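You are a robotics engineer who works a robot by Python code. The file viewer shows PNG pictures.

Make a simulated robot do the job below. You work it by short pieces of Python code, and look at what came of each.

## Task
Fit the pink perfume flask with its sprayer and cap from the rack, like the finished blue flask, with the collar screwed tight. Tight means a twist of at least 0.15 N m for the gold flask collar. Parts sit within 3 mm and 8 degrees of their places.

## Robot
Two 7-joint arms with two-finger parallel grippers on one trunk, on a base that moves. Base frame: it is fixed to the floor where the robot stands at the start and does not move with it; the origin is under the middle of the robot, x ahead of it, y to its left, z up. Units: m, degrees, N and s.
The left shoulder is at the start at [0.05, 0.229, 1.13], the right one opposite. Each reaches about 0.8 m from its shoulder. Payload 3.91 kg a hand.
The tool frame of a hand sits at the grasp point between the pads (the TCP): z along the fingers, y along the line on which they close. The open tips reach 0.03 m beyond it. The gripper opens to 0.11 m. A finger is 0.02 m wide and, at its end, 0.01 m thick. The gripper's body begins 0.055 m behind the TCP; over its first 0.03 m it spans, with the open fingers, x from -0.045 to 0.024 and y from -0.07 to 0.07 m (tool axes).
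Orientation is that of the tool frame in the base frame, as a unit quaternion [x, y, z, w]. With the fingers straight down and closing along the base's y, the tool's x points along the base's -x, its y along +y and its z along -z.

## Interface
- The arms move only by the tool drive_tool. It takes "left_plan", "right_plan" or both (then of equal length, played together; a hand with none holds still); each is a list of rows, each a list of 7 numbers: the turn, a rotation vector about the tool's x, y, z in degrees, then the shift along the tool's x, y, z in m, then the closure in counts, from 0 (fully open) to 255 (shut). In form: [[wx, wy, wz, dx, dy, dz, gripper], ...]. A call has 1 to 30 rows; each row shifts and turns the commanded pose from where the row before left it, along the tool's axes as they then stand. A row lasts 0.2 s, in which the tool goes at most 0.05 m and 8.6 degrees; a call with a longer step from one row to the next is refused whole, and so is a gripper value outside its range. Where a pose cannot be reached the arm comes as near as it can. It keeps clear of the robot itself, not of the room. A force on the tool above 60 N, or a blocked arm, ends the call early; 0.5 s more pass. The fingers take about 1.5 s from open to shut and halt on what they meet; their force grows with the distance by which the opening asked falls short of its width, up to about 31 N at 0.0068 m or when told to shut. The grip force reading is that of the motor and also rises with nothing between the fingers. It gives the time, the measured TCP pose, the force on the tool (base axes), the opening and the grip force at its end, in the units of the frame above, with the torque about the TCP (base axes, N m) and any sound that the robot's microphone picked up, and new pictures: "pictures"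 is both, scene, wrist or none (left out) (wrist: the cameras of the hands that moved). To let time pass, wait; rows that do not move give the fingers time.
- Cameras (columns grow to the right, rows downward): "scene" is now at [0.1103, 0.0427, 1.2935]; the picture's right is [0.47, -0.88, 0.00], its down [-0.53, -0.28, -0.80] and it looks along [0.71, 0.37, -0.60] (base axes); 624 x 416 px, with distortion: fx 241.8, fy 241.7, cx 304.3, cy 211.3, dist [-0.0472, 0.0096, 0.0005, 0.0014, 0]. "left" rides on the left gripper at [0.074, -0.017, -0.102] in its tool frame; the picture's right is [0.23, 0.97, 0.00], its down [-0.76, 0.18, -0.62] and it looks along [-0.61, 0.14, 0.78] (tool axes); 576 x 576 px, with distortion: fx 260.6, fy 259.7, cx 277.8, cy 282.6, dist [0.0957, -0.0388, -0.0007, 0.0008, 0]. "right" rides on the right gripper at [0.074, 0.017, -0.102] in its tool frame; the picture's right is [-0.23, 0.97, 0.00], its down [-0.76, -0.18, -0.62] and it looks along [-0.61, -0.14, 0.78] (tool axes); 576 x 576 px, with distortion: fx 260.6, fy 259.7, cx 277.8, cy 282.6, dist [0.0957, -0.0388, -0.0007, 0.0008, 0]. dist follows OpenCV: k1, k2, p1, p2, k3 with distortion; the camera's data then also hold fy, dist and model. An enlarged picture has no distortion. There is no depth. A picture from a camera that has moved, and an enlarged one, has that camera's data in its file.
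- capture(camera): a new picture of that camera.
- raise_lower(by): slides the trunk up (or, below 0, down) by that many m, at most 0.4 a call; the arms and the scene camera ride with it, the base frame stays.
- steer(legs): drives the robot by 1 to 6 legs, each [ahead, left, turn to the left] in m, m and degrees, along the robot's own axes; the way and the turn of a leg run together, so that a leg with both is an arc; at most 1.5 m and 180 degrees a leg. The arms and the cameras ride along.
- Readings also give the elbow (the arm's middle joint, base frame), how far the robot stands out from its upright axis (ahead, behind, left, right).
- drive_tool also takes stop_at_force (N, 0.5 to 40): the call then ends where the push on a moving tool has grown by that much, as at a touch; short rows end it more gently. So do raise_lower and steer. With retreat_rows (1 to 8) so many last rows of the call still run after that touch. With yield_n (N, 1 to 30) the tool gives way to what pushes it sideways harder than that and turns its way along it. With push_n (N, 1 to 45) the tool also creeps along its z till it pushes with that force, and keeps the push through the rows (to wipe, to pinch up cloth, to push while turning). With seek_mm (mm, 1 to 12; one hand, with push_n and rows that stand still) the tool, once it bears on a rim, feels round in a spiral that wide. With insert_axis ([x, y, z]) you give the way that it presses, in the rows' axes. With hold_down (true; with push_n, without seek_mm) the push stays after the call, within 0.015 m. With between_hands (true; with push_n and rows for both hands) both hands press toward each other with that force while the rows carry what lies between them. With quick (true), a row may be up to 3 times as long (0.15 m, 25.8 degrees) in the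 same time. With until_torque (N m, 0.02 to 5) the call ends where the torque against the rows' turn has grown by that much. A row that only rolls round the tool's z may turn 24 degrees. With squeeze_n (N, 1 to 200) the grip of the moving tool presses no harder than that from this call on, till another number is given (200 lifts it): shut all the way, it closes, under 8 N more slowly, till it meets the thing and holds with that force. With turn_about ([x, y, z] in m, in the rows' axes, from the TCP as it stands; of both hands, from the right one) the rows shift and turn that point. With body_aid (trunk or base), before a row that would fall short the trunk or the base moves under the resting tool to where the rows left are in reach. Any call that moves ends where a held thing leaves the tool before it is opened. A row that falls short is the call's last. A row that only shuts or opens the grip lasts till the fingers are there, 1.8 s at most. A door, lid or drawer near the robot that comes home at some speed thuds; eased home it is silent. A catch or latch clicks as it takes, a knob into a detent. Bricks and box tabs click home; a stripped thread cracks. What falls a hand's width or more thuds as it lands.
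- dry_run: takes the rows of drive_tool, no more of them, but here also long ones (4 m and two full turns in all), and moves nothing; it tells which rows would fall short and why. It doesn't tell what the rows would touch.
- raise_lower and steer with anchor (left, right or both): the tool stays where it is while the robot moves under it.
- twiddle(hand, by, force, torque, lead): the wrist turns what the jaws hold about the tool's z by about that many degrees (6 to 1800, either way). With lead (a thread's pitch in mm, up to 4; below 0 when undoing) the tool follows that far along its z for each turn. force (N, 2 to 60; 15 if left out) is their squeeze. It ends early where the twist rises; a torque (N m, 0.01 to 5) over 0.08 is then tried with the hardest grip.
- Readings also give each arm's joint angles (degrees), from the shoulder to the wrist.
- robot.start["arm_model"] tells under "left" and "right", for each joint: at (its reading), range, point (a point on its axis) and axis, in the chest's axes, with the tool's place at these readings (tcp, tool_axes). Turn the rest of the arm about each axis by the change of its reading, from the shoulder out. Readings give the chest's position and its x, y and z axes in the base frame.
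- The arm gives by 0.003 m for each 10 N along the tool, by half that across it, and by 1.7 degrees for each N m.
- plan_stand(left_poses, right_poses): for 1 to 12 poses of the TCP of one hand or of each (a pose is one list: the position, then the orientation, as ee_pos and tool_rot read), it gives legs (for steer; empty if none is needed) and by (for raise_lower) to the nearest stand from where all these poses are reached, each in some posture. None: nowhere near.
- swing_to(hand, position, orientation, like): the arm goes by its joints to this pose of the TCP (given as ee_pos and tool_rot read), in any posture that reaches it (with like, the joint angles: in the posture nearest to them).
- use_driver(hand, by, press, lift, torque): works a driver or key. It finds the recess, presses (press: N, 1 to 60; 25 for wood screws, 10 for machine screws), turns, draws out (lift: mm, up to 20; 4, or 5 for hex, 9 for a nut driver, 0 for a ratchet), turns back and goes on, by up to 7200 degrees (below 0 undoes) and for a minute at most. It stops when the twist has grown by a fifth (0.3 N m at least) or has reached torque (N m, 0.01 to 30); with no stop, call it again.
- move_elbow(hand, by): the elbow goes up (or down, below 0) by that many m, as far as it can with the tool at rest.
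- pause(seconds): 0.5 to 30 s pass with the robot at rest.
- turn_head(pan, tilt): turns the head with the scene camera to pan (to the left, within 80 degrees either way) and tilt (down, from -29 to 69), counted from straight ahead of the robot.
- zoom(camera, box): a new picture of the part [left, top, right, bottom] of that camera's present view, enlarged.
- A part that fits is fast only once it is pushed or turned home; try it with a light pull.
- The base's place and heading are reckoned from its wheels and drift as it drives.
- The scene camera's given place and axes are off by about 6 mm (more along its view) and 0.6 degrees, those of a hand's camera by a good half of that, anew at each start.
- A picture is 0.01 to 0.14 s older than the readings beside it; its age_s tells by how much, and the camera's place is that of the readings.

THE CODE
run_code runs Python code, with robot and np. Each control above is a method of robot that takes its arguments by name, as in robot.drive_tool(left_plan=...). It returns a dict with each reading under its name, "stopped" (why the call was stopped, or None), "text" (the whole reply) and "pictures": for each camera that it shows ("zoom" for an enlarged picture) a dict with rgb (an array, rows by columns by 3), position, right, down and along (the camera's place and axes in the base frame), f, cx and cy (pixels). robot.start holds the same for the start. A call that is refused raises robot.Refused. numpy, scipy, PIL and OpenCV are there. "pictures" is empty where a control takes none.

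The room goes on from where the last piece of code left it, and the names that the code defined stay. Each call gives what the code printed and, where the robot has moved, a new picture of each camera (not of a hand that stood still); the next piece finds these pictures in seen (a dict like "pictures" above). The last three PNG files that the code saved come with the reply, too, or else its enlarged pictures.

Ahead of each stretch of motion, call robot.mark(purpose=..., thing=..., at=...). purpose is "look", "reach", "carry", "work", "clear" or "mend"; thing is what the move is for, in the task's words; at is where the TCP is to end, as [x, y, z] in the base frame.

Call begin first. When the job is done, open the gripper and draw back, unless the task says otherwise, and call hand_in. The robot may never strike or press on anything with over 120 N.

Request:
begin()

```text
The code runs in /workdir/runs/start0.
time: 0.0
left_ee_pos: [0.2297, 0.2668, 1.1562]
left_tool_rot: [-0.001, 1.0, 0.001, 0.0]
left_force: [0.3, 0.0, 1.2]
left_torque: [0.0, -0.01, -0.01]
left_opening: 0.11
left_gripper_force: 0.0
left_joint angles: [16.9, 126.7, 23.3, 132.2, -36.1, 92.2, -134.4]
left_elbow: [0.0114, 0.4724, 1.3194]
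right_ee_pos: [0.3522, 0.0148, 1.1035]
right_tool_rot: [0.0, 1.0, 0.001, 0.0]
right_force: [0.2, 0.4, 0.4]
right_torque: [-0.01, -0.05, -0.01]
right_opening: 0.1098
right_gripper_force: 0.0
right_joint angles: [107.7, 12.8, -78.3, 100.5, -69.8, 101.5, -88.4]
right_elbow: [0.342, -0.2777, 1.2273]
trunk travel left (down, up): [-0.35, 0.153]
robot x, y, heading: [0.0016, 0.0004, 0.2]
stands out: [0.41, 0.295, 0.546, 0.333]
chest position: [0.0005, 0.0001, 1.1305]
chest axes: [[1.0, 0.0, 0.0], [0.0, 1.0, 0.0], [0.0, 0.0, 1.0]]
head pan, tilt: [27.8, 37.1]
at 0 s; pictures: scene, right, left
```

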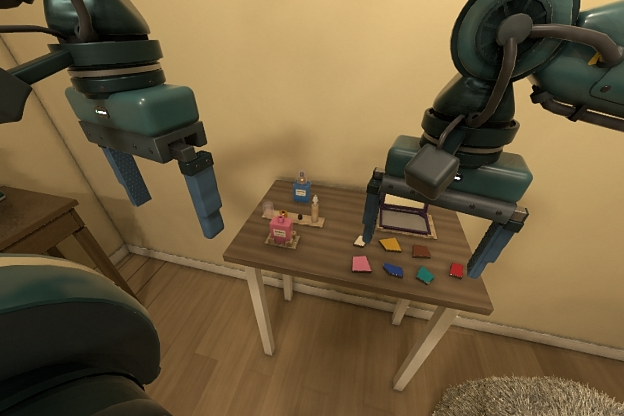

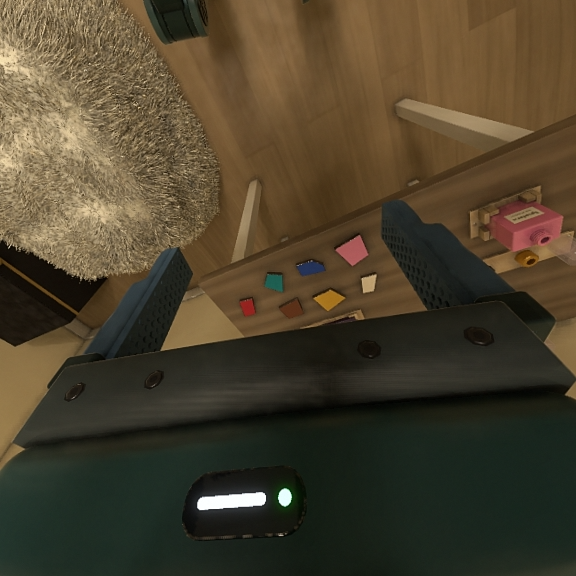

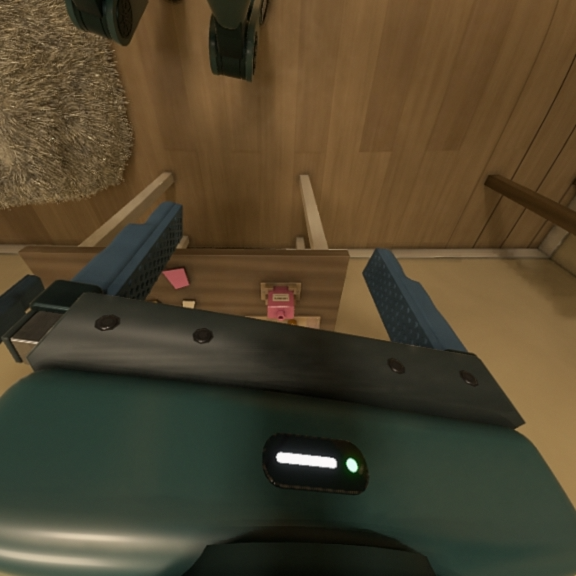

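```python
r=robot.zoom(camera="scene",box=[250,160,350,260])
print(r['text'])
print({k:v for k,v in r['pictures']['zoom'].items() if k!='rgb'})
print(robot.start.keys())
print(robot.start['arm_model'])
print({k:v for k,v in robot.start['pictures']['scene'].items() if k!='rgb'})
r=robot.zoom(camera="right",box=[456,170,576,290])
r=robot.zoom(camera="left",box=[240,250,340,350])
```

```text
4.12 times; it has an f, cx and cy of its own
{'position': array([0.1103, 0.0427, 1.2935]), 'right': array([ 0.466 , -0.8848,  0.    ]), 'down': array([-0.5335, -0.2809, -0.7978]), 'along': array([ 0.7059,  0.3717, -0.6029]), 'f': 995.6, 'cx': 330.0, 'cy': 212.4, 'age_s': 0.014}
dict_keys(['stopped', 'text', 'time', 'left_ee_pos', 'left_tool_rot', 'left_force', 'left_torque', 'left_opening', 'left_gripper_force', 'left_joint angles', 'left_elbow', 'right_ee_pos', 'right_tool_rot', 'right_force', 'right_torque', 'right_opening', 'right_gripper_force', 'right_joint angles', 'right_elbow', 'trunk travel left (down, up)', 'robot x, y, heading', 'stands out', 'chest position', 'chest axes', 'head pan, tilt', 'pictures', 'arm_model'])
{'left': {'at': [16.89, 126.69, 23.34, 132.19, -36.15, 92.21, -134.39], 'range': [[-66.0, 170.0], [-23.0, 147.0], [-147.0, 147.0], [2.0, 144.0], [-164.0, 164.0], [-115.0, 115.0], [-172.0, 172.0]], 'point': [[0.05, 0.1646, 0.0], [0.05, 0.229, 0.0], [0.0339, 0.3036, 0.0532], [0.0119, 0.4728, 0.1887], [0.087, 0.413, 0.2085], [0.2296, 0.2674, 0.2164], [0.2296, 0.2674, 0.1614]], 'axis': [[0.0, -1.0, 0.0], [0.9569, 0.0, 0.2906], [0.1736, -0.8019, -0.5717], [0.593, 0.5486, -0.5894], [-0.6991, 0.7139, -0.0388], [0.7145, 0.6997, 0.0001], [-0.0002, 0.0001, 1.0]], 'slides': [False, False, False, False, False, False, False], 'tcp': [0.2297, 0.2673, 0.0264], 'tool_axes': [[-1.0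, -0.0001, -0.0002], [-0.0001, 1.0, -0.0001], [0.0002, -0.0001, -1.0]]}, 'right': {'at': [107.68, 12.83, -78.34, 100.51, -69.78, 101.49, -88.44], 'range': [[-66.0, 170.0], [-23.0, 147.0], [-147.0, 147.0], [2.0, 144.0], [-164.0, 164.0], [-115.0, 115.0], [-172.0, 172.0]], 'point': [[0.05, -0.1646, 0.0], [0.05, -0.229, 0.0], [0.1364, -0.2497, 0.0275], [0.3409, -0.2788, 0.0969], [0.3572, -0.1856, 0.1229], [0.3519, 0.0142, 0.1638], [0.3519, 0.0142, 0.1088]], 'axis': [[0.0, -1.0, 0.0], [0.3036, 0.0, -0.9528], [0.929, -0.2221, 0.296], [-0.3401, -0.197, 0.9195], [-0.026, 0.9794, 0.2002], [-0.9996, -0.0266, 0.0003], [-0.0004, 0.001, -1.0]], 'slides': [False, False, False, False, False, False, False], 'tcp': [0.3519, 0.0144, -0.0262], 'tool_axes': [[-1.0, 0.0007, 0.0004], [0.0007, 1.0, 0.001], [-0.0004, 0.001, -1.0]]}}
{'position': array([0.1103, 0.0427, 1.2935]), 'right': array([ 0.466 , -0.8848,  0.    ]), 'down': array([-0.5335, -0.2809, -0.7978]), 'along': array([ 0.7059,  0.3717, -0.6029]), 'f': 241.8, 'cx': 304.3, 'cy': 211.3, 'fy': 241.7, 'dist': array([-0.0472,  0.0096,  0.0005,  0.0014,  0.    ]), 'model': 'radial', 'age_s': 0.014}
at 0 s; pictures: 002_zoom.png, 003_zoom.png, 004_zoom.png
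```

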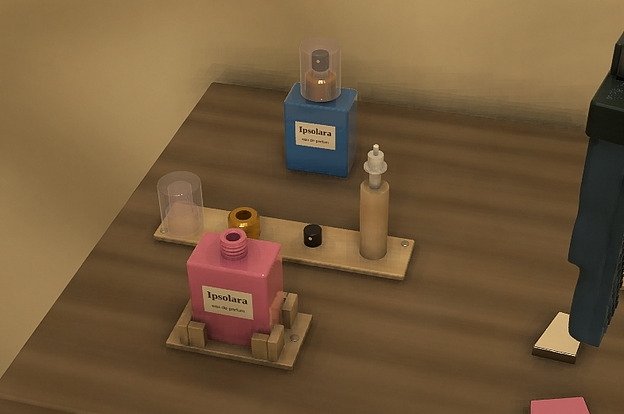

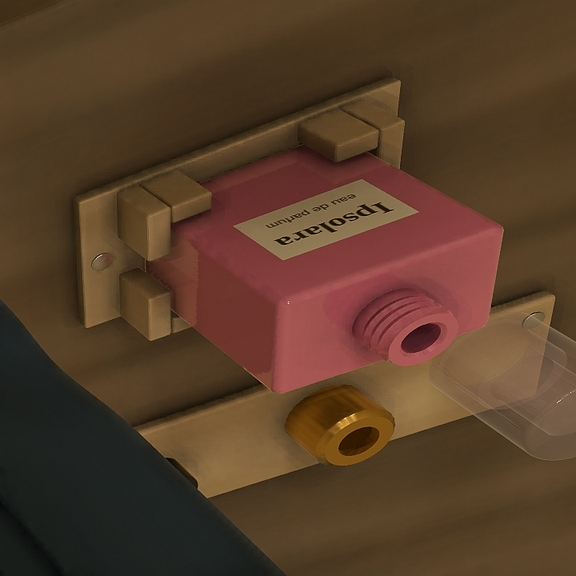

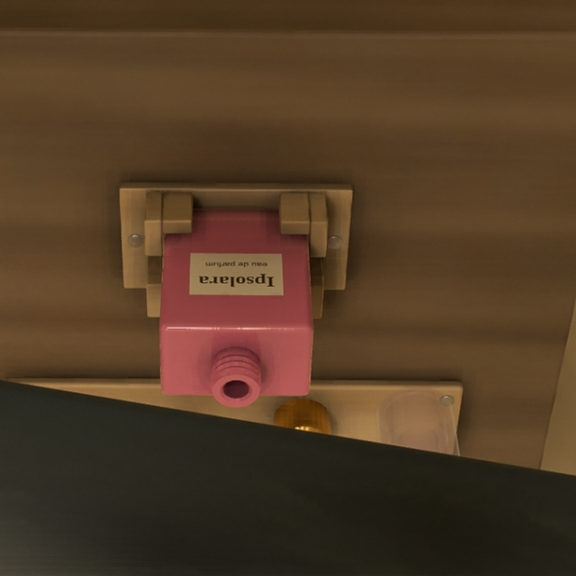

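```python
from PIL import Image
import cv2, pickle
Z={}
def zm(name,cam,box):
    r=robot.zoom(camera=cam,box=box); p=r['pictures']['zoom']; Z[name]=p
    print(name,r['text'],{k:v for k,v in p.items() if k!='rgb'})
    return p
zm('s1','scene',[285,162,330,207]);zm('s2','scene',[258,195,303,250]);zm('s3','scene',[290,187,335,232])
```

```text
s1 9.17 times; it has an f, cx and cy of its own {'position': array([0.1103, 0.0427, 1.2935]), 'right': array([ 0.466 , -0.8848,  0.    ]), 'down': array([-0.5335, -0.2809, -0.7978]), 'along': array([ 0.7059,  0.3717, -0.6029]), 'f': 2216.1, 'cx': 282.8, 'cy': 452.9, 'age_s': 0.014}
s2 7.49 times; it has an f, cx and cy of its own {'position': array([0.1103, 0.0427, 1.2935]), 'right': array([ 0.466 , -0.8848,  0.    ]), 'down': array([-0.5335, -0.2809, -0.7978]), 'along': array([ 0.7059,  0.3717, -0.6029]), 'f': 1810.6, 'cx': 490.7, 'cy': 122.6, 'age_s': 0.014}
s3 9.18 times; it has an f, cx and cy of its own {'position': array([0.1103, 0.0427, 1.2935]), 'right': array([ 0.466 , -0.8848,  0.    ]), 'down': array([-0.5335, -0.2809, -0.7978]), 'along': array([ 0.7059,  0.3717, -0.6029]), 'f': 2220.4, 'cx': 236.7, 'cy': 223.2, 'age_s': 0.014}
at 0 s; pictures: 005_zoom.png, 006_zoom.png, 007_zoom.png
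```

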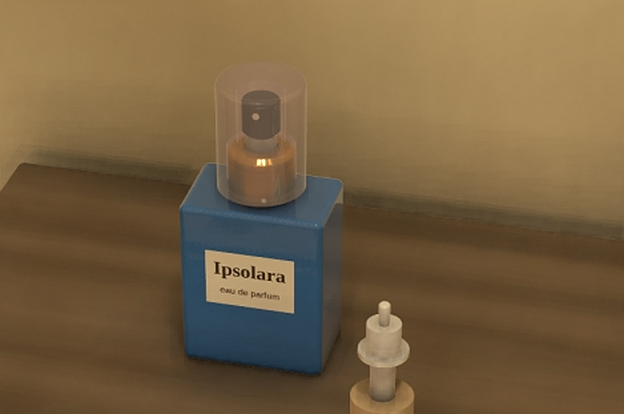

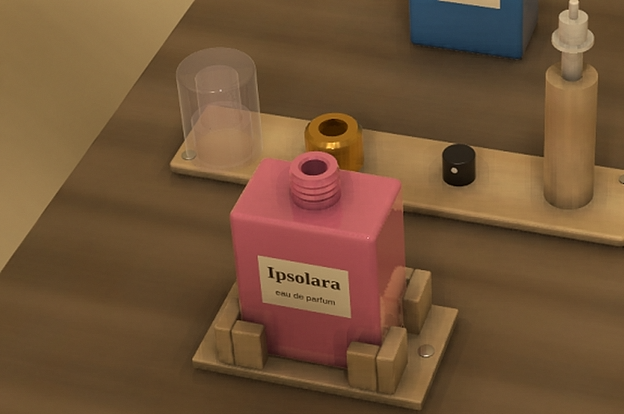

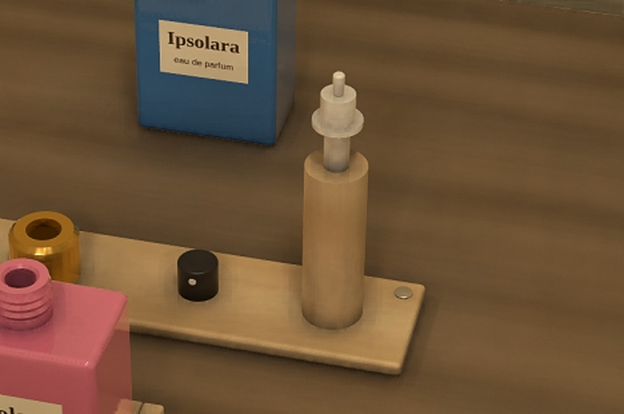

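```python
zm('r1','right',[456,170,576,290]);zm('l1','left',[240,250,340,350]);zm('s0','scene',[250,160,350,260])
def ray(p,u,v):
    if 'dist' in p and p.get('dist') is not None:
        K=np.array([[p['f'],0,p['cx']],[0,p.get('fy',p['f']),p['cy']],[0,0,1]])
        x,y=cv2.undistortPoints(np.array([[[u,v]]],float),K,np.array(p['dist'],float))[0,0]
    else: x,y=(u-p['cx'])/p['f'],(v-p['cy'])/p['f']
    d=np.array(p['right'])*x+np.array(p['down'])*y+np.array(p['along'])
    return np.array(p['position'],float),d/np.linalg.norm(d)
def tri(*obs):
    A=np.zeros((3,3));b=np.zeros(3);rs=[ray(*o) for o in obs]
    for o,d in rs:
        M=np.eye(3)-np.outer(d,d);A+=M;b+=M@o
    x=np.linalg.solve(A,b)
    return x.round(4),[round(float(np.linalg.norm(np.cross(x-o,d))),4) for o,d in rs]
def onz(p,u,v,z):
    o,d=ray(p,u,v);return (o+d*(z-o[2])/d[2]).round(4)
def proj(p,X):
    X=np.atleast_2d(X)-p['position']
    c=np.stack([X@p['right'],X@p['down'],X@p['along']],1)
    if p.get('dist') is not None:
        K=np.array([[p['f'],0,p['cx']],[0,p.get('fy',p['f']),p['cy']],[0,0,1]])
        return cv2.projectPoints(c,np.zeros(3),np.zeros(3),K,np.array(p['dist'],float))[0][:,0]
    return c[:,:2]/c[:,2:]*p['f']+[p['cx'],p['cy']]
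print('neck',tri((Z['s2'],315,166),(Z['r1'],423,336),(Z['l1'],236,389)))
print('neck rl',tri((Z['r1'],423,336),(Z['l1'],236,389)))
print('collar',tri((Z['s2'],333,127),(Z['r1'],359,440)))
print('screw R',tri((Z['s2'],426,351),(Z['r1'],100,261),(Z['l1'],135,240)))
print('rack screw L',tri((Z['s2'],189,155),(Z['r1'],533,320),(Z['l1'],446,400)))
print('plate corner fr',tri((Z['s2'],421,401),(Z['r1'],77,196),(Z['l1'],121,187)))
print('plate corner fl',tri((Z['s2'],193,361),(Z['r1'],401,80),(Z['l1'],353,189)))
print('flask top fr',tri((Z['s2'],372,238),(Z['r1'],286,301),(Z['l1'],163,329)))
print('flask top fl',tri((Z['s2'],232,213),(Z['r1'],502,226),(Z['l1'],313,329)))
```

```text
r1 5.00 times; it has an f, cx and cy of its own {'position': array([0.2777, 0.0317, 1.2066]), 'right': array([2.287e-01, 9.735e-01, 9.000e-04]), 'down': array([ 0.762 , -0.1796,  0.6221]), 'along': array([ 0.6058, -0.1417, -0.7829]), 'f': 1302.2, 'cx': -840.0, 'cy': 539.7, 'age_s': 0.035}
l1 5.76 times; it has an f, cx and cy of its own {'position': array([0.1554, 0.2499, 1.2587]), 'right': array([-0.2259,  0.9741,  0.0018]), 'down': array([0.762 , 0.1756, 0.6234]), 'along': array([ 0.607 ,  0.1421, -0.7819]), 'f': 1501.8, 'cx': 218.5, 'cy': 188.1, 'age_s': 0.035}
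s0 4.12 times; it has an f, cx and cy of its own {'position': array([0.1103, 0.0427, 1.2935]), 'right': array([ 0.466 , -0.8848,  0.    ]), 'down': array([-0.5335, -0.2809, -0.7978]), 'along': array([ 0.7059,  0.3717, -0.6029]), 'f': 995.6, 'cx': 330.0, 'cy': 212.4, 'age_s': 0.014}
neck (array([0.5476, 0.3478, 0.8721]), [0.0012, 0.0003, 0.0009])
neck rl (array([0.5474, 0.3481, 0.8714]), [0.0003, 0.0003])
collar (array([0.6433, 0.4023, 0.8073]), [0.0006, 0.0006])
screw R (array([0.5584, 0.3083, 0.785 ]), [0.0011, 0.0006, 0.0005])
rack screw L (array([0.6162, 0.4629, 0.7888]), [0.0001, 0.0001, 0.0001])
plate corner fr (array([0.5325, 0.2968, 0.7842]), [0.0024, 0.0021, 0.0009])
plate corner fl (array([0.5114, 0.3885, 0.7852]), [0.001, 0.0006, 0.0005])
flask top fr (array([0.5373, 0.3177, 0.857 ]), [0.001, 0.0005, 0.0005])
flask top fl (array([0.5256, 0.372 , 0.8563]), [0.0011, 0.0005, 0.0006])
at 0 s; pictures: 008_zoom.png, 009_zoom.png, 010_zoom.png
```

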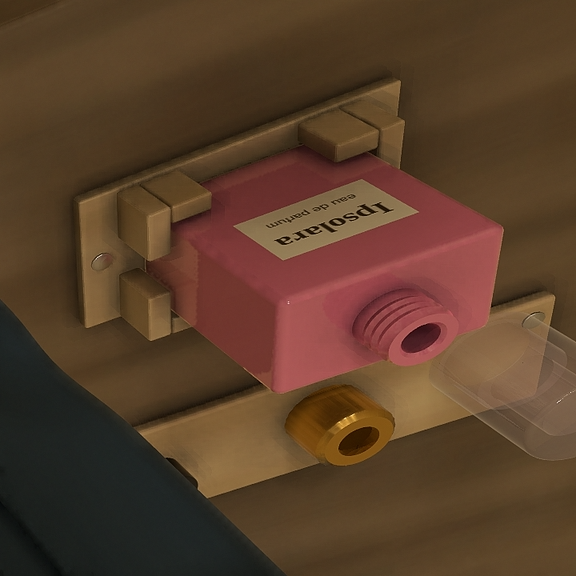

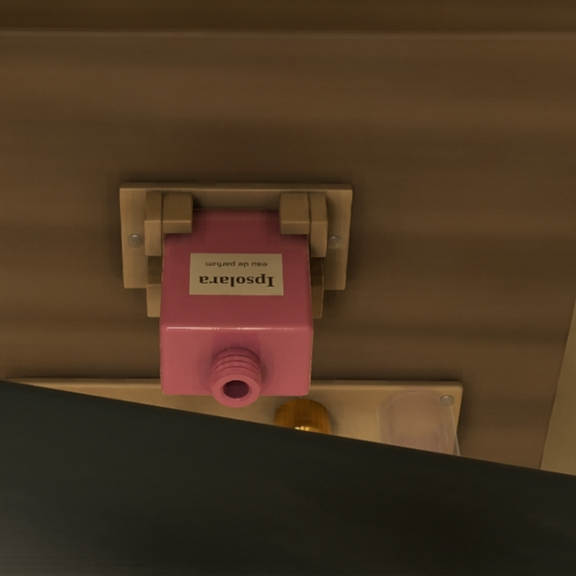

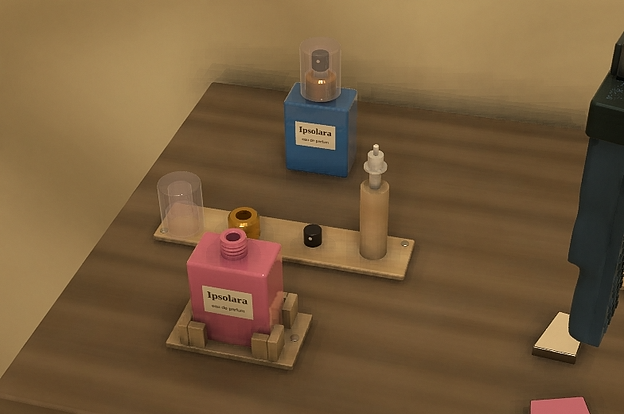

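```python
def vert(p,u,v,xy):
    o,d=ray(p,u,v);t=((np.array(xy)-o[:2])@d[:2])/(d[:2]@d[:2]);return (o+t*d).round(4)
def wid(p,px,X): return px*((np.array(X)-p['position'])@p['along'])/p['f']
s1,s2,s3=Z['s1'],Z['s2'],Z['s3']
print('rack screw R',onz(s3,403,292,.7888))
post=onz(s3,332,312,.788);print('post',post, wid(s3,60,post))
for n,u,v,w in [('post top',336,166,63),('flange',338,121,51),('body top',338,95,35),('stem top',338,75,12),('lower',337,150,26)]:
    X=vert(s3,u,v,post[:2]);print(n,X,wid(s3,w,X))
b=onz(s3,198,288,.788);print('button',b,wid(s3,40,b),vert(s3,198,262,b[:2]))
c=onz(s2,224,147,.788);print('cap',c,wid(s2,76,c),vert(s2,215,68,c[:2]))
print('collar w',wid(s2,58,[.6433,.4023,.803]),wid(s2,30,[.6433,.4023,.807]))
print('neck w',wid(s2,48,[.5476,.3478,.872]),wid(s2,25,[.5476,.3478,.872]))
print('blue fr',onz(s1,322,376,.78),'fl',onz(s1,186,360,.78))
print('table corners',onz(robot.start['pictures']['scene'],223,256,.78),onz(robot.start['pictures']['scene'],493,309,.78),onz(robot.start['pictures']['scene'],276,180,.78))
bl=onz(s1,262,187,.851);print(bl)
for n,u,v,w in [('cap top',261,80,92),('btn top',261,99,38),('btn bot',261,130,38),('collar top',261,148,64)]:
    X=vert(s1,u,v,bl[:2]);print(n,X,wid(s1,w,X))
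```

```text
rack screw R [0.6927 0.2813 0.7888]
post [0.6713 0.2995 0.788 ] 0.021515810034228068
post top [0.6712 0.2998 0.8524] 0.021491119577553595
flange [0.6713 0.2996 0.871 ] 0.017139915726896056
body top [0.6711 0.2999 0.8815] 0.011662433165195461
stem top [0.671  0.3001 0.8894] 0.00397282795892632
lower [0.6712 0.2996 0.8591] 0.008821180327868853
button [0.661  0.3486 0.788 ] 0.014541670149522611 [0.6611 0.3485 0.8   ]
cap [0.6293 0.4531 0.788 ] 0.034573734386391254 [0.6293 0.4531 0.8321]
collar w 0.025807228134320116 0.013308608251408375
neck w 0.017926912802385953 0.009336933751242683
blue fr [0.7643 0.3692 0.78  ] fl [0.7486 0.4233 0.78  ]
table corners [0.4168 0.4659 0.78  ] [ 0.5816 -0.2076  0.78  ] [0.8511 0.5691 0.78  ]
[0.7782 0.4037 0.851 ]
cap top [0.7782 0.4038 0.8978] 0.03504888268579938
btn top [0.7781 0.4038 0.8897] 0.014559240368214432
btn bot [0.7781 0.4039 0.8763] 0.0146984078877307
collar top [0.7781 0.4039 0.8684] 0.024892764044943824
at 0 s; pictures: none, as the robot has not moved
```

```python
zm('f1','scene',[350,140,540,290]);zm('lf1','left',[60,185,210,335]);zm('lf2','left',[345,225,495,375])
from scipy.spatial.transform import Rotation as Ro
def Rdown(yaw): return Ro.from_euler('z',yaw,degrees=True)*Ro.from_quat([0,1,0,0])
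for yaw in (14,104,-76):
    q=list(Rdown(yaw).as_quat())
    P=[[0.548,0.348,0.89]+q,[0.548,0.348,1.0]+q,[0.671,0.30,1.0]+q,[0.671,0.30,0.9]+q,[0.661,0.349,0.82]+q,[0.629,0.453,0.83]+q]
    r=robot.plan_stand(left_poses=P);print(yaw,r['text'])
```

```text
f1 2.65 times; it has an f, cx and cy of its own {'position': array([0.1103, 0.0427, 1.2935]), 'right': array([ 0.466 , -0.8848,  0.    ]), 'down': array([-0.5335, -0.2809, -0.7978]), 'along': array([ 0.7059,  0.3717, -0.6029]), 'f': 641.7, 'cx': -73.5, 'cy': 197.0, 'age_s': 0.014}
lf1 3.88 times; it has an f, cx and cy of its own {'position': array([0.1554, 0.2499, 1.2587]), 'right': array([-0.2259,  0.9741,  0.0018]), 'down': array([0.762 , 0.1756, 0.6234]), 'along': array([ 0.607 ,  0.1421, -0.7819]), 'f': 1011.6, 'cx': 822.3, 'cy': 373.5, 'age_s': 0.035}
lf2 3.88 times; it has an f, cx and cy of its own {'position': array([0.1554, 0.2499, 1.2587]), 'right': array([-0.2259,  0.9741,  0.0018]), 'down': array([0.762 , 0.1756, 0.6234]), 'along': array([ 0.607 ,  0.1421, -0.7819]), 'f': 1011.0, 'cx': -242.6, 'cy': 221.8, 'age_s': 0.035}
14 legs: [[0.15, 0.075, 0.0]]
by: 0.0
104 legs: [[0.15, 0.075, 0.0]]
by: 0.0
-76 legs: [[0.15, 0.075, 0.0]]
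by: 0.0
at 0 s; pictures: scene, 011_zoom.png, 012_zoom.png, 013_zoom.png
```

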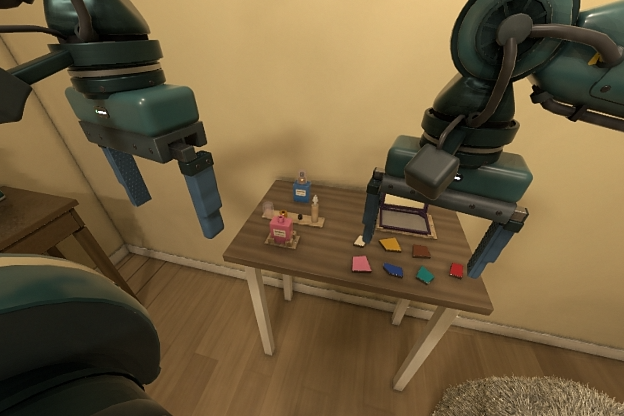

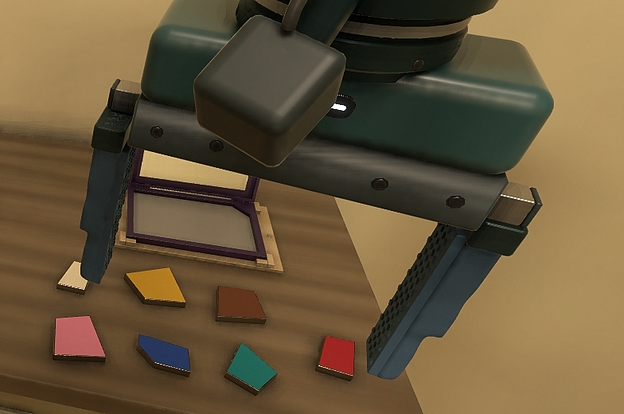

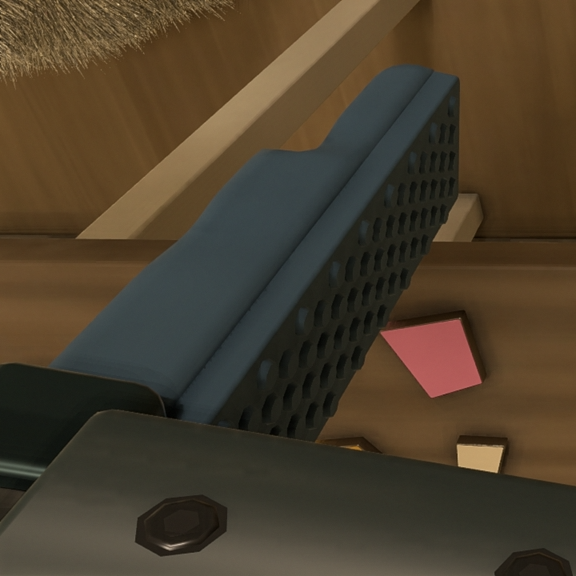

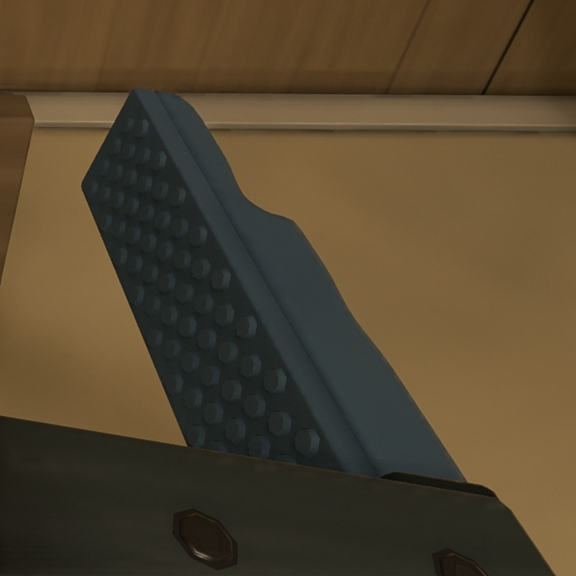

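```python
S=robot.start
def pose(r,h='left'): return np.array(r[h+'_ee_pos']),Ro.from_quat(r[h+'_tool_rot'])
p0,R0=pose(S)
print(p0,R0.as_quat())
def intool(p,P,R):
    q=dict(p);q['position']=R.inv().apply(np.array(p['position'])-P)
    for k in('right','down','along'):q[k]=R.inv().apply(p[k])
    return q
a=intool(Z['lf1'],p0,R0);b=intool(Z['lf2'],p0,R0)
print(a['position'],a['along'],a['right'])
for q,u,v in[(a,459,77),(a,459,194),(b,134,90),(b,82,186)]:
    print(onz(q,u,v,0.03))
print('finger outer',onz(a,400,66,.03),onz(b,175,94,.03))
def onx(p,u,v,x):
    o,d=ray(p,u,v);return (o+d*(x-o[0])/d[0]).round(4)
for u,v in[(134,90),(175,94),(245,198),(293,222),(350,315),(465,478),(345,468)]: print(onx(b,u,v,.0105))
AM=S['arm_model']['left']
def fk(q):
    R=Ro.identity();t=np.zeros(3);pts=[]
    for i in range(7):
        ax=np.array(AM['axis'][i]);pt=np.array(AM['point'][i])
        pts.append(R.apply(pt)+t)
        Ri=Ro.from_rotvec(ax*np.radians(q[i]-AM['at'][i]))
        t=R.apply(pt-Ri.apply(pt))+t;R=R*Ri
    return R.apply(AM['tcp'])+t,R*Ro.from_matrix(np.array(AM['tool_axes']).T),pts
from scipy.optimize import least_squares
rg=np.array(AM['range'])
def ik(P,R,q0):
    def f(q):
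        p,r,_=fk(q);return np.r_[(p-P)*1000,(r*R.inv()).as_rotvec()*300,(q-q0)*0.02]
    s=least_squares(f,np.clip(q0,rg[:,0]+1,rg[:,1]-1),bounds=(rg[:,0],rg[:,1]));return s.x.round(0),np.abs(s.fun[:6]).max().round(1)
q0=np.array(AM['at'])
for st in [(0.2,0.05,0,1.13),(0.2,0.05,0,1.03),(0.18,0.05,14,1.05),(0.16,0.1,14,1.05)]:
    Rb=Ro.from_euler('z',st[2],degrees=True)
    print(st)
    for yaw in(14,-76,104):
      for X in [(0.548,0.348,0.89),(0.671,0.30,1.0),(0.629,0.453,0.83)]:
        P=Rb.inv().apply(np.array(X)-[st[0],st[1],st[3]]);print(' ',yaw,P.round(3),ik(P,Rb.inv()*Rdown(yaw),q0))
```

```text
[0.2297 0.2668 1.1562] [-0.001     0.999999  0.001     0.      ]
[ 0.07433345 -0.01654633 -0.10253345] [-0.60728142  0.13932164  0.78218142] [2.23951348e-01 9.74551503e-01 1.48651503e-04]
[ 0.0106 -0.0525  0.03  ]
[-0.0077 -0.0524  0.03  ]
[0.0092 0.0571 0.03  ]
[-0.0094  0.0569  0.03  ]
finger outer [ 0.0103 -0.0603  0.03  ] [0.0099 0.0635 0.03  ]
[0.0105 0.0556 0.0273]
[0.0105 0.0627 0.0288]
[0.0105 0.0637 0.0032]
[ 0.0105  0.0691 -0.0004]
[ 0.0105  0.0684 -0.0178]
[ 0.0105  0.0693 -0.0406]
[ 0.0105  0.0555 -0.0418]
(0.2, 0.05, 0, 1.13)
  14 [ 0.348  0.298 -0.24 ] (array([ -39.,  130.,   15.,  127.,  -80.,   49., -114.]), np.float64(0.0))
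  14 [ 0.471  0.25  -0.13 ] (array([ -41.,  147.,   30.,   99.,  -50.,   62., -132.]), np.float64(0.0))
  14 [ 0.429  0.403 -0.3  ] (array([ -54.,  130.,   14.,   98.,  -66.,   44., -144.]), np.float64(0.0))
  -76 [ 0.348  0.298 -0.24 ] (array([ -39.,  147.,    3.,  136., -103.,   28., -172.]), np.float64(39.5))
  -76 [ 0.471  0.25  -0.13 ] (array([ -66.,  133.,   69.,  119.,  -88.,   82., -172.]), np.float64(73.2))
  -76 [ 0.429  0.403 -0.3  ] (array([ -51.,  147.,  -11.,  113., -118.,    6., -172.]), np.float64(68.3))
  104 [ 0.348  0.298 -0.24 ] (array([-35., 147.,   3., 127., -65.,  31., -33.]), np.float64(0.0))
  104 [ 0.471  0.25  -0.13 ] (array([-41., 147.,  30.,  99., -50.,  62., -42.]), np.float64(0.0))
  104 [ 0.429  0.403 -0.3  ] (array([-52., 147.,  -4.,  98., -35.,  29., -73.]), np.float64(0.0))
(0.2, 0.05, 0, 1.03)
  14 [ 0.348  0.298 -0.14 ] (array([ -19.,  130.,   14.,  127.,  -63.,   61., -124.]), np.float64(0.0))
  14 [ 0.471  0.25  -0.03 ] (array([ -33.,  147.,   34.,   92.,  -45.,   77., -135.]), np.float64(0.0))
  14 [ 0.429  0.403 -0.2  ] (array([ -37.,  127.,   13.,  101.,  -63.,   58., -146.]), np.float64(0.0))
  -76 [ 0.348  0.298 -0.14 ] (array([ -66.,  117.,   73.,  139.,  -86.,   91., -172.]), np.float64(59.8))
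  -76 [ 0.471  0.25  -0.03 ] (array([ -66.,  134.,   90.,  113.,  -75.,  102., -172.]), np.float64(87.7))
  -76 [ 0.429  0.403 -0.2  ] (array([ -34.,  147.,  -15.,  123., -118.,   10., -172.]), np.float64(96.7))
  104 [ 0.348  0.298 -0.14 ] (array([-16., 147.,   3., 127., -47.,  47., -47.]), np.float64(0.0))
  104 [ 0.471  0.25  -0.03 ] (array([-33., 147.,  34.,  92., -45.,  77., -45.]), np.float64(0.0))
  104 [ 0.429  0.403 -0.2  ] (array([-35., 146.,  -5., 101., -38.,  43., -72.]), np.float64(0.0))
(0.18, 0.05, 14, 1.05)
  14 [ 0.429  0.2   -0.16 ] (array([ -44.,  147.,   36.,  110.,  -58.,   58., -130.]), np.float64(0.0))
  14 [ 0.537  0.124 -0.05 ] (array([ -66.,  147.,   79.,   85.,  -71.,   90., -129.]), np.float64(27.0))
  14 [ 0.533  0.282 -0.22 ] (array([ -61.,  147.,   34.,   82.,  -56.,   59., -153.]), np.float64(0.0))
  -76 [ 0.429  0.2   -0.16 ] (array([ -49.,  147.,   40.,  131.,  -94.,   53., -172.]), np.float64(76.4))
  -76 [ 0.537  0.124 -0.05 ] (array([ -66.,  147.,   82.,  111.,  -84.,   86., -172.]), np.float64(108.8))
  -76 [ 0.533  0.282 -0.22 ] (array([ -50.,  147.,   14.,  116., -118.,   24., -172.]), np.float64(124.9))
  104 [ 0.429  0.2   -0.16 ] (array([-44., 147.,  36., 110., -58.,  58., -40.]), np.float64(0.0))
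  104 [ 0.537  0.124 -0.05 ] (array([-66., 147.,  79.,  85., -71.,  90., -39.]), np.float64(27.0))
  104 [ 0.533  0.282 -0.22 ] (array([-61., 147.,  35.,  82., -56.,  59., -63.]), np.float64(0.0))
(0.16, 0.1, 14, 1.05)
  14 [ 0.436  0.147 -0.16 ] (array([ -58.,  147.,   55.,  107.,  -67.,   68., -119.]), np.float64(0.0))
  14 [ 0.544  0.07  -0.05 ] (array([ -66.,  147.,   80.,   89.,  -71.,   85., -125.]), np.float64(54.1))
  14 [ 0.54   0.229 -0.22 ] (array([ -66.,  147.,   46.,   84.,  -64.,   63., -143.]), np.float64(7.3))
  -76 [ 0.436  0.147 -0.16 ] (array([ -66.,  147.,   65.,  123.,  -90.,   73., -172.]), np.float64(56.4))
  -76 [ 0.544  0.07  -0.05 ] (array([ -66.,  147.,   82.,  112.,  -84.,   81., -172.]), np.float64(107.5))
  -76 [ 0.54   0.229 -0.22 ] (array([ -56.,  147.,   29.,  116., -111.,   37., -172.]), np.float64(117.9))
  104 [ 0.436  0.147 -0.16 ] (array([-58., 147.,  55., 107., -68.,  68., -29.]), np.float64(0.0))
  104 [ 0.544  0.07  -0.05 ] (array([-66., 147.,  80.,  89., -71.,  85., -35.]), np.float64(54.2))
  104 [ 0.54   0.229 -0.22 ] (array([-66., 147.,  46.,  84., -64.,  63., -53.]), np.float64(7.3))
at 0 s; pictures: none, as the robot has not moved
```

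```python
def ikm(P,R,q0):
    mid=rg.mean(1);half=(rg[:,1]-rg[:,0])/2
    def f(q):
        p,r,_=fk(q);return np.r_[(p-P)*3000,(r*R.inv()).as_rotvec()*900,((q-mid)/half)**3*2]
    s=least_squares(f,np.clip(q0,rg[:,0]+1,rg[:,1]-1),bounds=(rg[:,0],rg[:,1]));return s.x.round(0),np.abs(s.fun[:6]).max().round(1),fk(s.x)[2][3].round(2)
for st in [(0.2,0.02,0,1.08),(0.22,0.08,0,1.08)]:
  Rb=Ro.from_euler('z',st[2],degrees=True)
  print(st)
  for seed in [q0,np.array([70,50,-60,100,60,90,-90.]),np.array([70,50,60,100,-60,90,-90.])]:
    for yaw in(14,):
      for X in [(0.548,0.348,0.89),(0.671,0.30,1.0),(0.629,0.453,0.83)]:
        P=Rb.inv().apply(np.array(X)-[st[0],st[1],st[3]]);print(' ',yaw,P.round(3),ikm(P,Rb.inv()*Rdown(yaw),seed))
def rows_to(P0,R0,P1,R1,n,g):
    rows=[];P=np.array(P0);R=R0;dr=(R0.inv()*R1).as_rotvec()/n
    for i in range(n):
        d=R.inv().apply((np.array(P1)-P0)/n);rows.append([*np.degrees(dr),*d,g]);R=R*Ro.from_rotvec(dr)
    return rows
print(robot.dry_run(left_plan=rows_to(p0,R0,[0.47,0.28,1.0],Rdown(14),8,100))['text'])
```

```text
(0.2, 0.02, 0, 1.08)
  14 [ 0.348  0.328 -0.19 ] (array([ -28.,  116.,   17.,  126.,  -78.,   66., -122.]), np.float64(0.0), array([0.13, 0.5 , 0.12]))
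  14 [ 0.471  0.28  -0.08 ] (array([ -44.,  135.,   46.,   96.,  -60.,   80., -130.]), np.float64(0.0), array([0.22, 0.44, 0.15]))
  14 [ 0.429  0.433 -0.25 ] (array([ -47.,  120.,   19.,   97.,  -71.,   58., -148.]), np.float64(0.0), array([0.18, 0.5 , 0.09]))
  14 [ 0.348  0.328 -0.19 ] (array([  86.,   80.,  -86.,  126.,  -90.,   91., -120.]), np.float64(0.0), array([ 0.13,  0.53, -0.  ]))
  14 [ 0.471  0.28  -0.08 ] (array([ 114.,   53., -103.,   96.,  -75.,   95., -124.]), np.float64(0.0), array([0.24, 0.46, 0.08]))
  14 [ 0.429  0.433 -0.25 ] (array([  78.,   75.,  -86.,   97.,  -94.,   83., -144.]), np.float64(0.0), array([ 0.15,  0.52, -0.02]))
  14 [ 0.348  0.328 -0.19 ] (array([ -28.,  116.,   17.,  126.,  -78.,   66., -122.]), np.float64(0.0), array([0.13, 0.5 , 0.12]))
  14 [ 0.471  0.28  -0.08 ] (array([ 114.,   53., -103.,   96.,  -75.,   95., -124.]), np.float64(0.0), array([0.24, 0.46, 0.08]))
  14 [ 0.429  0.433 -0.25 ] (array([ -47.,  120.,   19.,   97.,  -71.,   58., -148.]), np.float64(0.0), array([0.18, 0.5 , 0.09]))
(0.22, 0.08, 0, 1.08)
  14 [ 0.328  0.268 -0.19 ] (array([ -36.,  123.,   27.,  133.,  -78.,   63., -108.]), np.float64(0.0), array([0.17, 0.48, 0.13]))
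  14 [ 0.451  0.22  -0.08 ] (array([ -46.,  139.,   52.,  102.,  -60.,   79., -120.]), np.float64(0.0), array([0.23, 0.42, 0.16]))
  14 [ 0.409  0.373 -0.25 ] (array([ -46.,  122.,   20.,  108.,  -76.,   56., -134.]), np.float64(0.0), array([0.19, 0.49, 0.11]))
  14 [ 0.328  0.268 -0.19 ] (array([  93.,   73.,  -93.,  133.,  -90.,   89., -106.]), np.float64(0.0), array([0.16, 0.52, 0.  ]))
  14 [ 0.451  0.22  -0.08 ] (array([ 115.,   48., -103.,  102.,  -72.,   93., -114.]), np.float64(0.0), array([0.25, 0.45, 0.09]))
  14 [ 0.409  0.373 -0.25 ] (array([  78.,   74.,  -87.,  108.,  -96.,   83., -132.]), np.float64(0.0), array([ 0.15,  0.52, -0.02]))
  14 [ 0.328  0.268 -0.19 ] (array([  93.,   73.,  -93.,  133.,  -90.,   89., -106.]), np.float64(0.0), array([0.16, 0.52, 0.  ]))
  14 [ 0.451  0.22  -0.08 ] (array([ 115.,   48., -103.,  102.,  -72.,   93., -114.]), np.float64(0.0), array([0.25, 0.45, 0.09]))
  14 [ 0.409  0.373 -0.25 ] (array([ -46.,  122.,   20.,  108.,  -76.,   56., -134.]), np.float64(0.0), array([0.19, 0.49, 0.11]))
every row is in reach
at 0 s; pictures: scene
```

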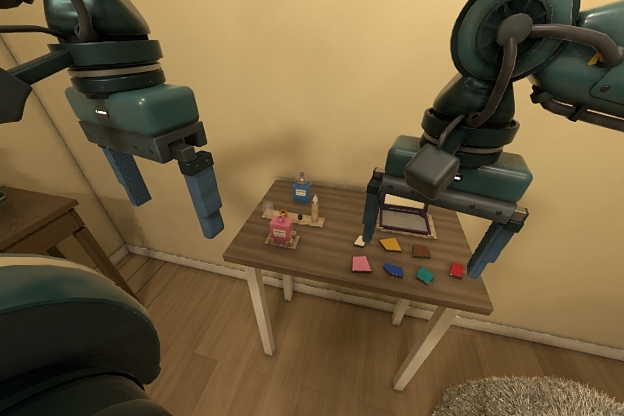

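```python
sc=S['pictures']['scene'];lc=S['pictures']['left'];rc=S['pictures']['right']
print('leg FL',onz(sc,268,354,0),'leg FR',onz(sc,398,390,0))
print('wheel',onz(lc,232,78,0.05),onz(lc,105,42,0.05),onz(rc,180,42,0.05))
print('leg by left cam',onz(lc,305,176,0),onz(lc,168,174,0))
print('rug',onz(sc,436,410,0),onz(sc,490,378,0))
for st in [(0.22,0.08,0,1.13),(0.22,0.08,0,1.06)]:
  Rb=Ro.from_euler('z',st[2],degrees=True)
  for X in [(0.548,0.348,0.89),(0.548,0.348,1.0),(0.671,0.30,1.0),(0.661,0.349,0.82),(0.629,0.453,0.83)]:
        P=Rb.inv().apply(np.array(X)-[st[0],st[1],st[3]]);print(' ',P.round(3),ikm(P,Rb.inv()*Rdown(104),np.array([-30,125,20,120,-70,60,-30.])))
```

```text
leg FL [0.4862 0.4477 0.    ] leg FR [ 0.6298 -0.1642  0.    ]
wheel [0.2234 0.1006 0.05  ] [ 0.2306 -0.3164  0.05  ] [ 0.1522 -0.2564  0.05  ]
leg by left cam [0.4917 0.4583 0.    ] [ 0.6288 -0.1497  0.    ]
rug [ 0.6282 -0.3268 -0.    ] [ 0.8755 -0.5464  0.    ]
  [ 0.328  0.268 -0.24 ] (array([-44., 126.,  24., 132., -87.,  55., -14.]), np.float64(0.0), array([0.19, 0.48, 0.12]))
  [ 0.328  0.268 -0.13 ] (array([-26., 122.,  30., 132., -68.,  71., -23.]), np.float64(0.0), array([0.14, 0.49, 0.15]))
  [ 0.451  0.22  -0.13 ] (array([-50., 139.,  48., 104., -64.,  72., -28.]), np.float64(0.0), array([0.25, 0.42, 0.15]))
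  [ 0.441  0.269 -0.31 ] (array([-66., 140.,  32., 103., -77.,  46., -28.]), np.float64(0.0), array([0.28, 0.42, 0.08]))
  [ 0.409  0.373 -0.3  ] (array([-54., 126.,  18., 105., -76.,  46., -43.]), np.float64(0.0), array([0.21, 0.47, 0.1 ]))
  [ 0.328  0.268 -0.17 ] (array([-32., 123.,  28., 133., -75.,  66., -20.]), np.float64(0.0), array([0.16, 0.49, 0.14]))
  [ 0.328  0.268 -0.06 ] (array([-17., 123.,  34., 127., -57.,  81., -27.]), np.float64(0.0), array([0.12, 0.48, 0.17]))
  [ 0.451  0.22  -0.06 ] (array([-44., 139.,  52., 100., -58.,  81., -31.]), np.float64(0.0), array([0.23, 0.42, 0.17]))
  [ 0.441  0.269 -0.24 ] (array([-57., 136.,  35., 107., -73.,  56., -30.]), np.float64(0.0), array([0.25, 0.44, 0.11]))
  [ 0.409  0.373 -0.23 ] (array([-42., 122.,  19., 109., -73.,  58., -45.]), np.float64(0.0), array([0.18, 0.49, 0.11]))
at 0 s; pictures: none, as the robot has not moved
```

```python
robot.mark(purpose="reach",thing="sprayer pump in the rack",at=[0.671,0.30,0.903])
r=robot.steer(legs=[[0.22,0.08,0]]);print(r['text'])
if not r['stopped']:
    r=robot.raise_lower(by=-0.07);print(r['text'])
last=r
```

```text
time: 2.0
left_ee_pos: [0.4469, 0.3461, 1.1568]
left_tool_rot: [0.0, 1.0, 0.001, 0.0]
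left_force: [1.4, 0.7, -0.2]
left_torque: [-0.01, -0.01, 0.0]
left_opening: 0.11
left_gripper_force: 0.0
left_joint angles: [16.9, 126.7, 23.3, 132.2, -36.2, 92.2, -134.4]
left_elbow: [0.2313, 0.5536, 1.3183]
right_ee_pos: [0.5686, 0.0928, 1.1039]
right_tool_rot: [0.003, 1.0, 0.0, 0.0]
right_force: [-0.8, 0.7, 0.7]
right_torque: [0.02, 0.02, -0.01]
right_opening: 0.1098
right_gripper_force: 0.0
right_joint angles: [107.7, 12.8, -78.3, 100.5, -69.8, 101.5, -88.4]
right_elbow: [0.5596, -0.2012, 1.2281]
trunk travel left (down, up): [-0.35, 0.153]
robot x, y, heading: [0.2198, 0.0806, 0.2]
stands out: [0.41, 0.295, 0.546, 0.333]
chest position: [0.2158, 0.0808, 1.1292]
chest axes: [[1.0, -0.0024, -0.0002], [0.0024, 1.0, -0.0001], [0.0002, 0.0001, 1.0]]
head pan, tilt: [27.8, 37.1]
time: 3.5
left_ee_pos: [0.4477, 0.3475, 1.087]
left_tool_rot: [0.0, 1.0, 0.001, 0.0]
left_force: [0.7, -0.9, -0.2]
left_torque: [0.0, 0.02, -0.01]
left_opening: 0.11
left_gripper_force: 0.1
left_joint angles: [16.9, 126.6, 23.4, 132.3, -36.2, 92.1, -134.3]
left_elbow: [0.2301, 0.5529, 1.2474]
right_ee_pos: [0.5696, 0.0932, 1.0341]
right_tool_rot: [0.003, 1.0, 0.001, 0.0]
right_force: [-0.6, 0.0, 0.1]
right_torque: [0.01, -0.02, 0.0]
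right_opening: 0.1098
right_gripper_force: 0.0
right_joint angles: [107.6, 12.8, -78.3, 100.5, -69.9, 101.5, -88.4]
right_elbow: [0.5585, -0.2005, 1.1585]
trunk travel left (down, up): [-0.28, 0.223]
robot x, y, heading: [0.2203, 0.0808, 0.2]
stands out: [0.41, 0.295, 0.546, 0.333]
chest position: [0.2171, 0.0801, 1.0618]
chest axes: [[1.0, -0.0024, 0.0], [0.0024, 1.0, 0.0], [0.0, 0.0, 1.0]]
head pan, tilt: [27.8, 37.1]
at 3 s; pictures: scene, right, left
```

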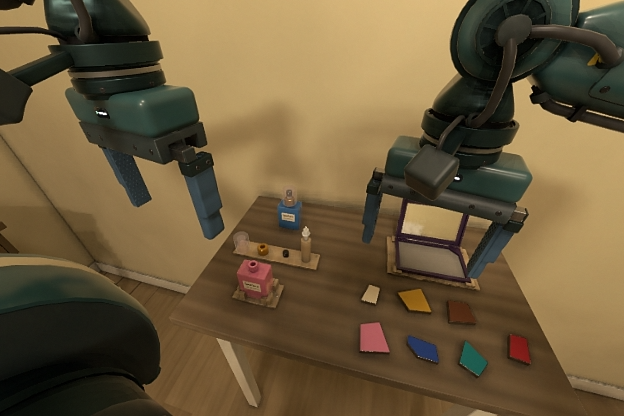

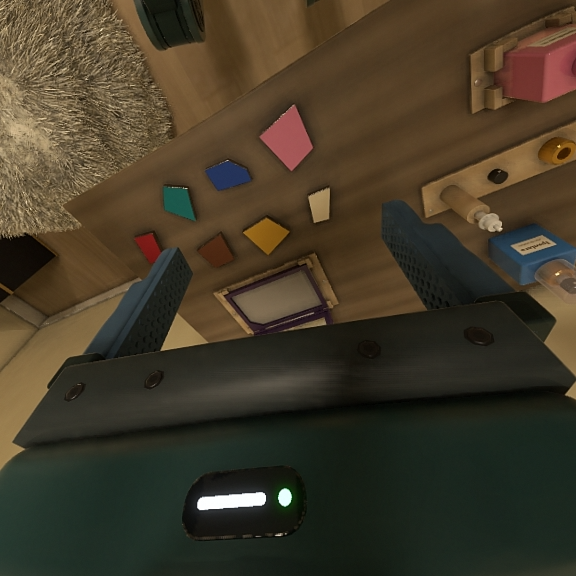

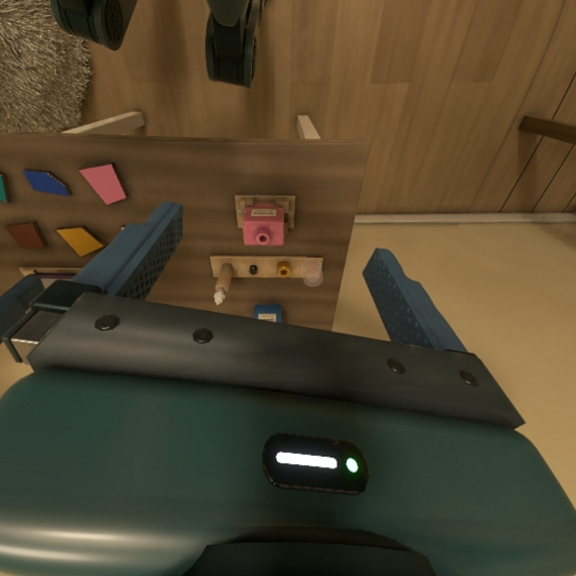

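```python
zm('a_s','scene',[225,222,330,292]);zm('a_l','left',[205,190,330,315]);zm('a_r','right',[456,120,576,240])
```

```text
a_s 5.84 times; it has an f, cx and cy of its own {'position': array([0.3277, 0.1224, 1.2243]), 'right': array([ 0.4638, -0.8859,  0.    ]), 'down': array([-0.5341, -0.2797, -0.7978]), 'along': array([ 0.7068,  0.37  , -0.6029]), 'f': 1412.0, 'cx': 470.8, 'cy': -62.7, 'age_s': 0.016}
a_l 4.63 times; it has an f, cx and cy of its own {'position': array([0.373 , 0.3296, 1.1892]), 'right': array([-2.253e-01,  9.743e-01, -8.000e-04]), 'down': array([0.7624, 0.1768, 0.6225]), 'along': array([ 0.6067,  0.1397, -0.7827]), 'f': 1207.6, 'cx': 335.1, 'cy': 425.3, 'age_s': 0.037}
a_r 5.02 times; it has an f, cx and cy of its own {'position': array([0.4961, 0.1115, 1.1376]), 'right': array([0.2275, 0.9738, 0.0016]), 'down': array([ 0.7602, -0.1786,  0.6247]), 'along': array([ 0.6085, -0.1408, -0.781 ]), 'f': 1308.2, 'cx': -843.2, 'cy': 777.3, 'age_s': 0.037}
at 3 s; pictures: 023_zoom.png, 024_zoom.png, 025_zoom.png
```

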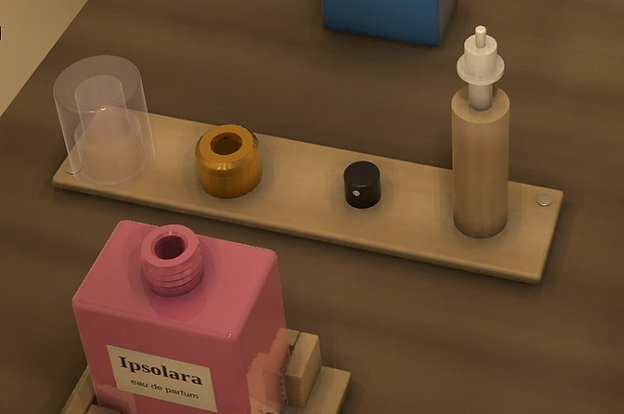

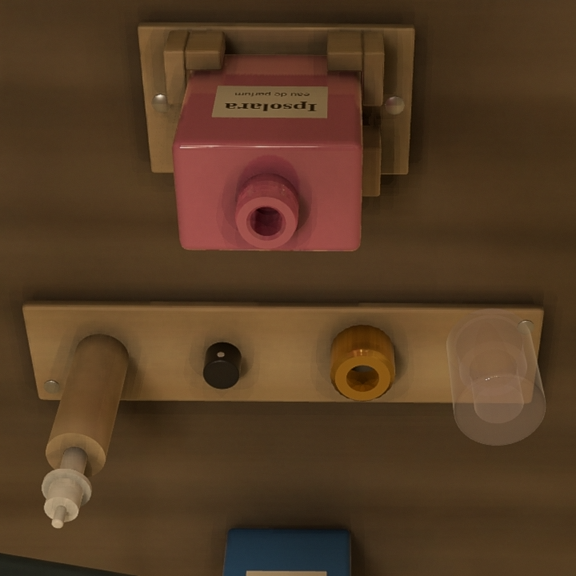

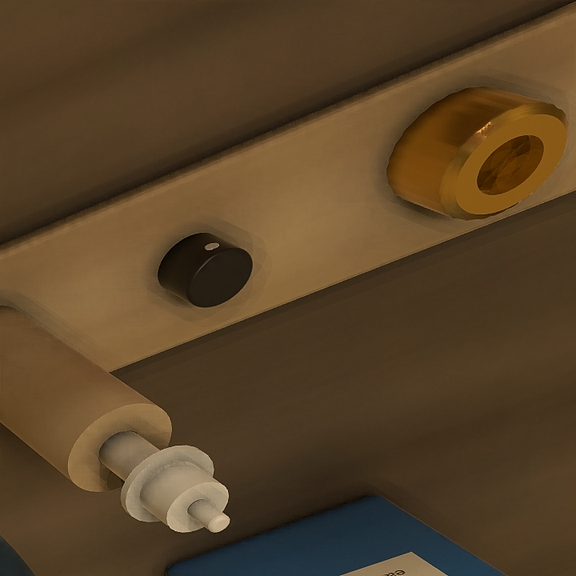

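```python
s,l,rr=Z['a_s'],Z['a_l'],Z['a_r']
F={'stem':[(s,481,29),(l,57,524),(rr,219,523)],'pbody':[(s,481,44),(l,61,509),(rr,197,506)],'flange':[(s,480,67),(l,66,488),(rr,167,484)],
'post':[(s,481,104),(l,76,456),(rr,120,447)],'btn':[(s,362,173),(l,221,373),(rr,220,277)],'collar':[(s,226,143),(l,362,378),(rr,510,165)],
'neck':[(s,169,246),(l,267,221)],'cap':[(s,97,82),(l,499,410)],'screwR':[(s,543,200),(l,52,386)]}
for k,v in F.items():
    print(k,tri(*v),tri(*v[:2])[0], tri(*v[1:])[0] if len(v)>2 else '')
print('rack corners',tri((s,540,275),(l,23,305)),tri((s,53,180),(l,544,308)))
print('flask',tri((s,233,337),(l,175,147)),tri((s,74,301),(l,361,147)),tri((s,276,253),(l,181,249)))
```

```text
stem (array([0.674 , 0.3005, 0.8871]), [0.0012, 0.0024, 0.0014]) [0.6741 0.3003 0.8861] [0.6737 0.3008 0.8866]
pbody (array([0.674 , 0.3005, 0.8796]), [0.0014, 0.0025, 0.0013]) [0.6741 0.3003 0.8787] [0.6736 0.3009 0.879 ]
flange (array([0.6738, 0.3005, 0.8688]), [0.001, 0.0024, 0.0016]) [0.6733 0.3002 0.8682] [0.6735 0.3008 0.8683]
post (array([0.6741, 0.3007, 0.8498]), [0.0013, 0.002, 0.0014]) [0.6752 0.3006 0.8479] [0.6737 0.3012 0.8497]
btn (array([0.6619, 0.3488, 0.7996]), [0.0014, 0.0021, 0.0012]) [0.6626 0.3488 0.798 ] [0.6615 0.3493 0.7991]
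collar (array([0.6454, 0.4029, 0.8073]), [0.0007, 0.0015, 0.0013]) [0.6456 0.4029 0.8061] [0.6451 0.4032 0.8073]
neck (array([0.5503, 0.3492, 0.8701]), [0.0009, 0.0009]) [0.5503 0.3492 0.8701] 
cap (array([0.6291, 0.4511, 0.8331]), [0.0008, 0.0008]) [0.6291 0.4511 0.8331] 
screwR (array([0.695 , 0.2817, 0.7846]), [0.0016, 0.0016]) [0.695  0.2817 0.7846] 
rack corners (array([0.6595, 0.2667, 0.7827]), [0.0024, 0.0024]) (array([0.6108, 0.4693, 0.7845]), [0.0007, 0.0007])
flask (array([0.5401, 0.3186, 0.8546]), [0.0005, 0.0005]) (array([0.5281, 0.3729, 0.8538]), [0.0007, 0.0007]) (array([0.5745, 0.3255, 0.8547]), [0.0007, 0.0007])
at 3 s; pictures: none, as the robot has not moved
```

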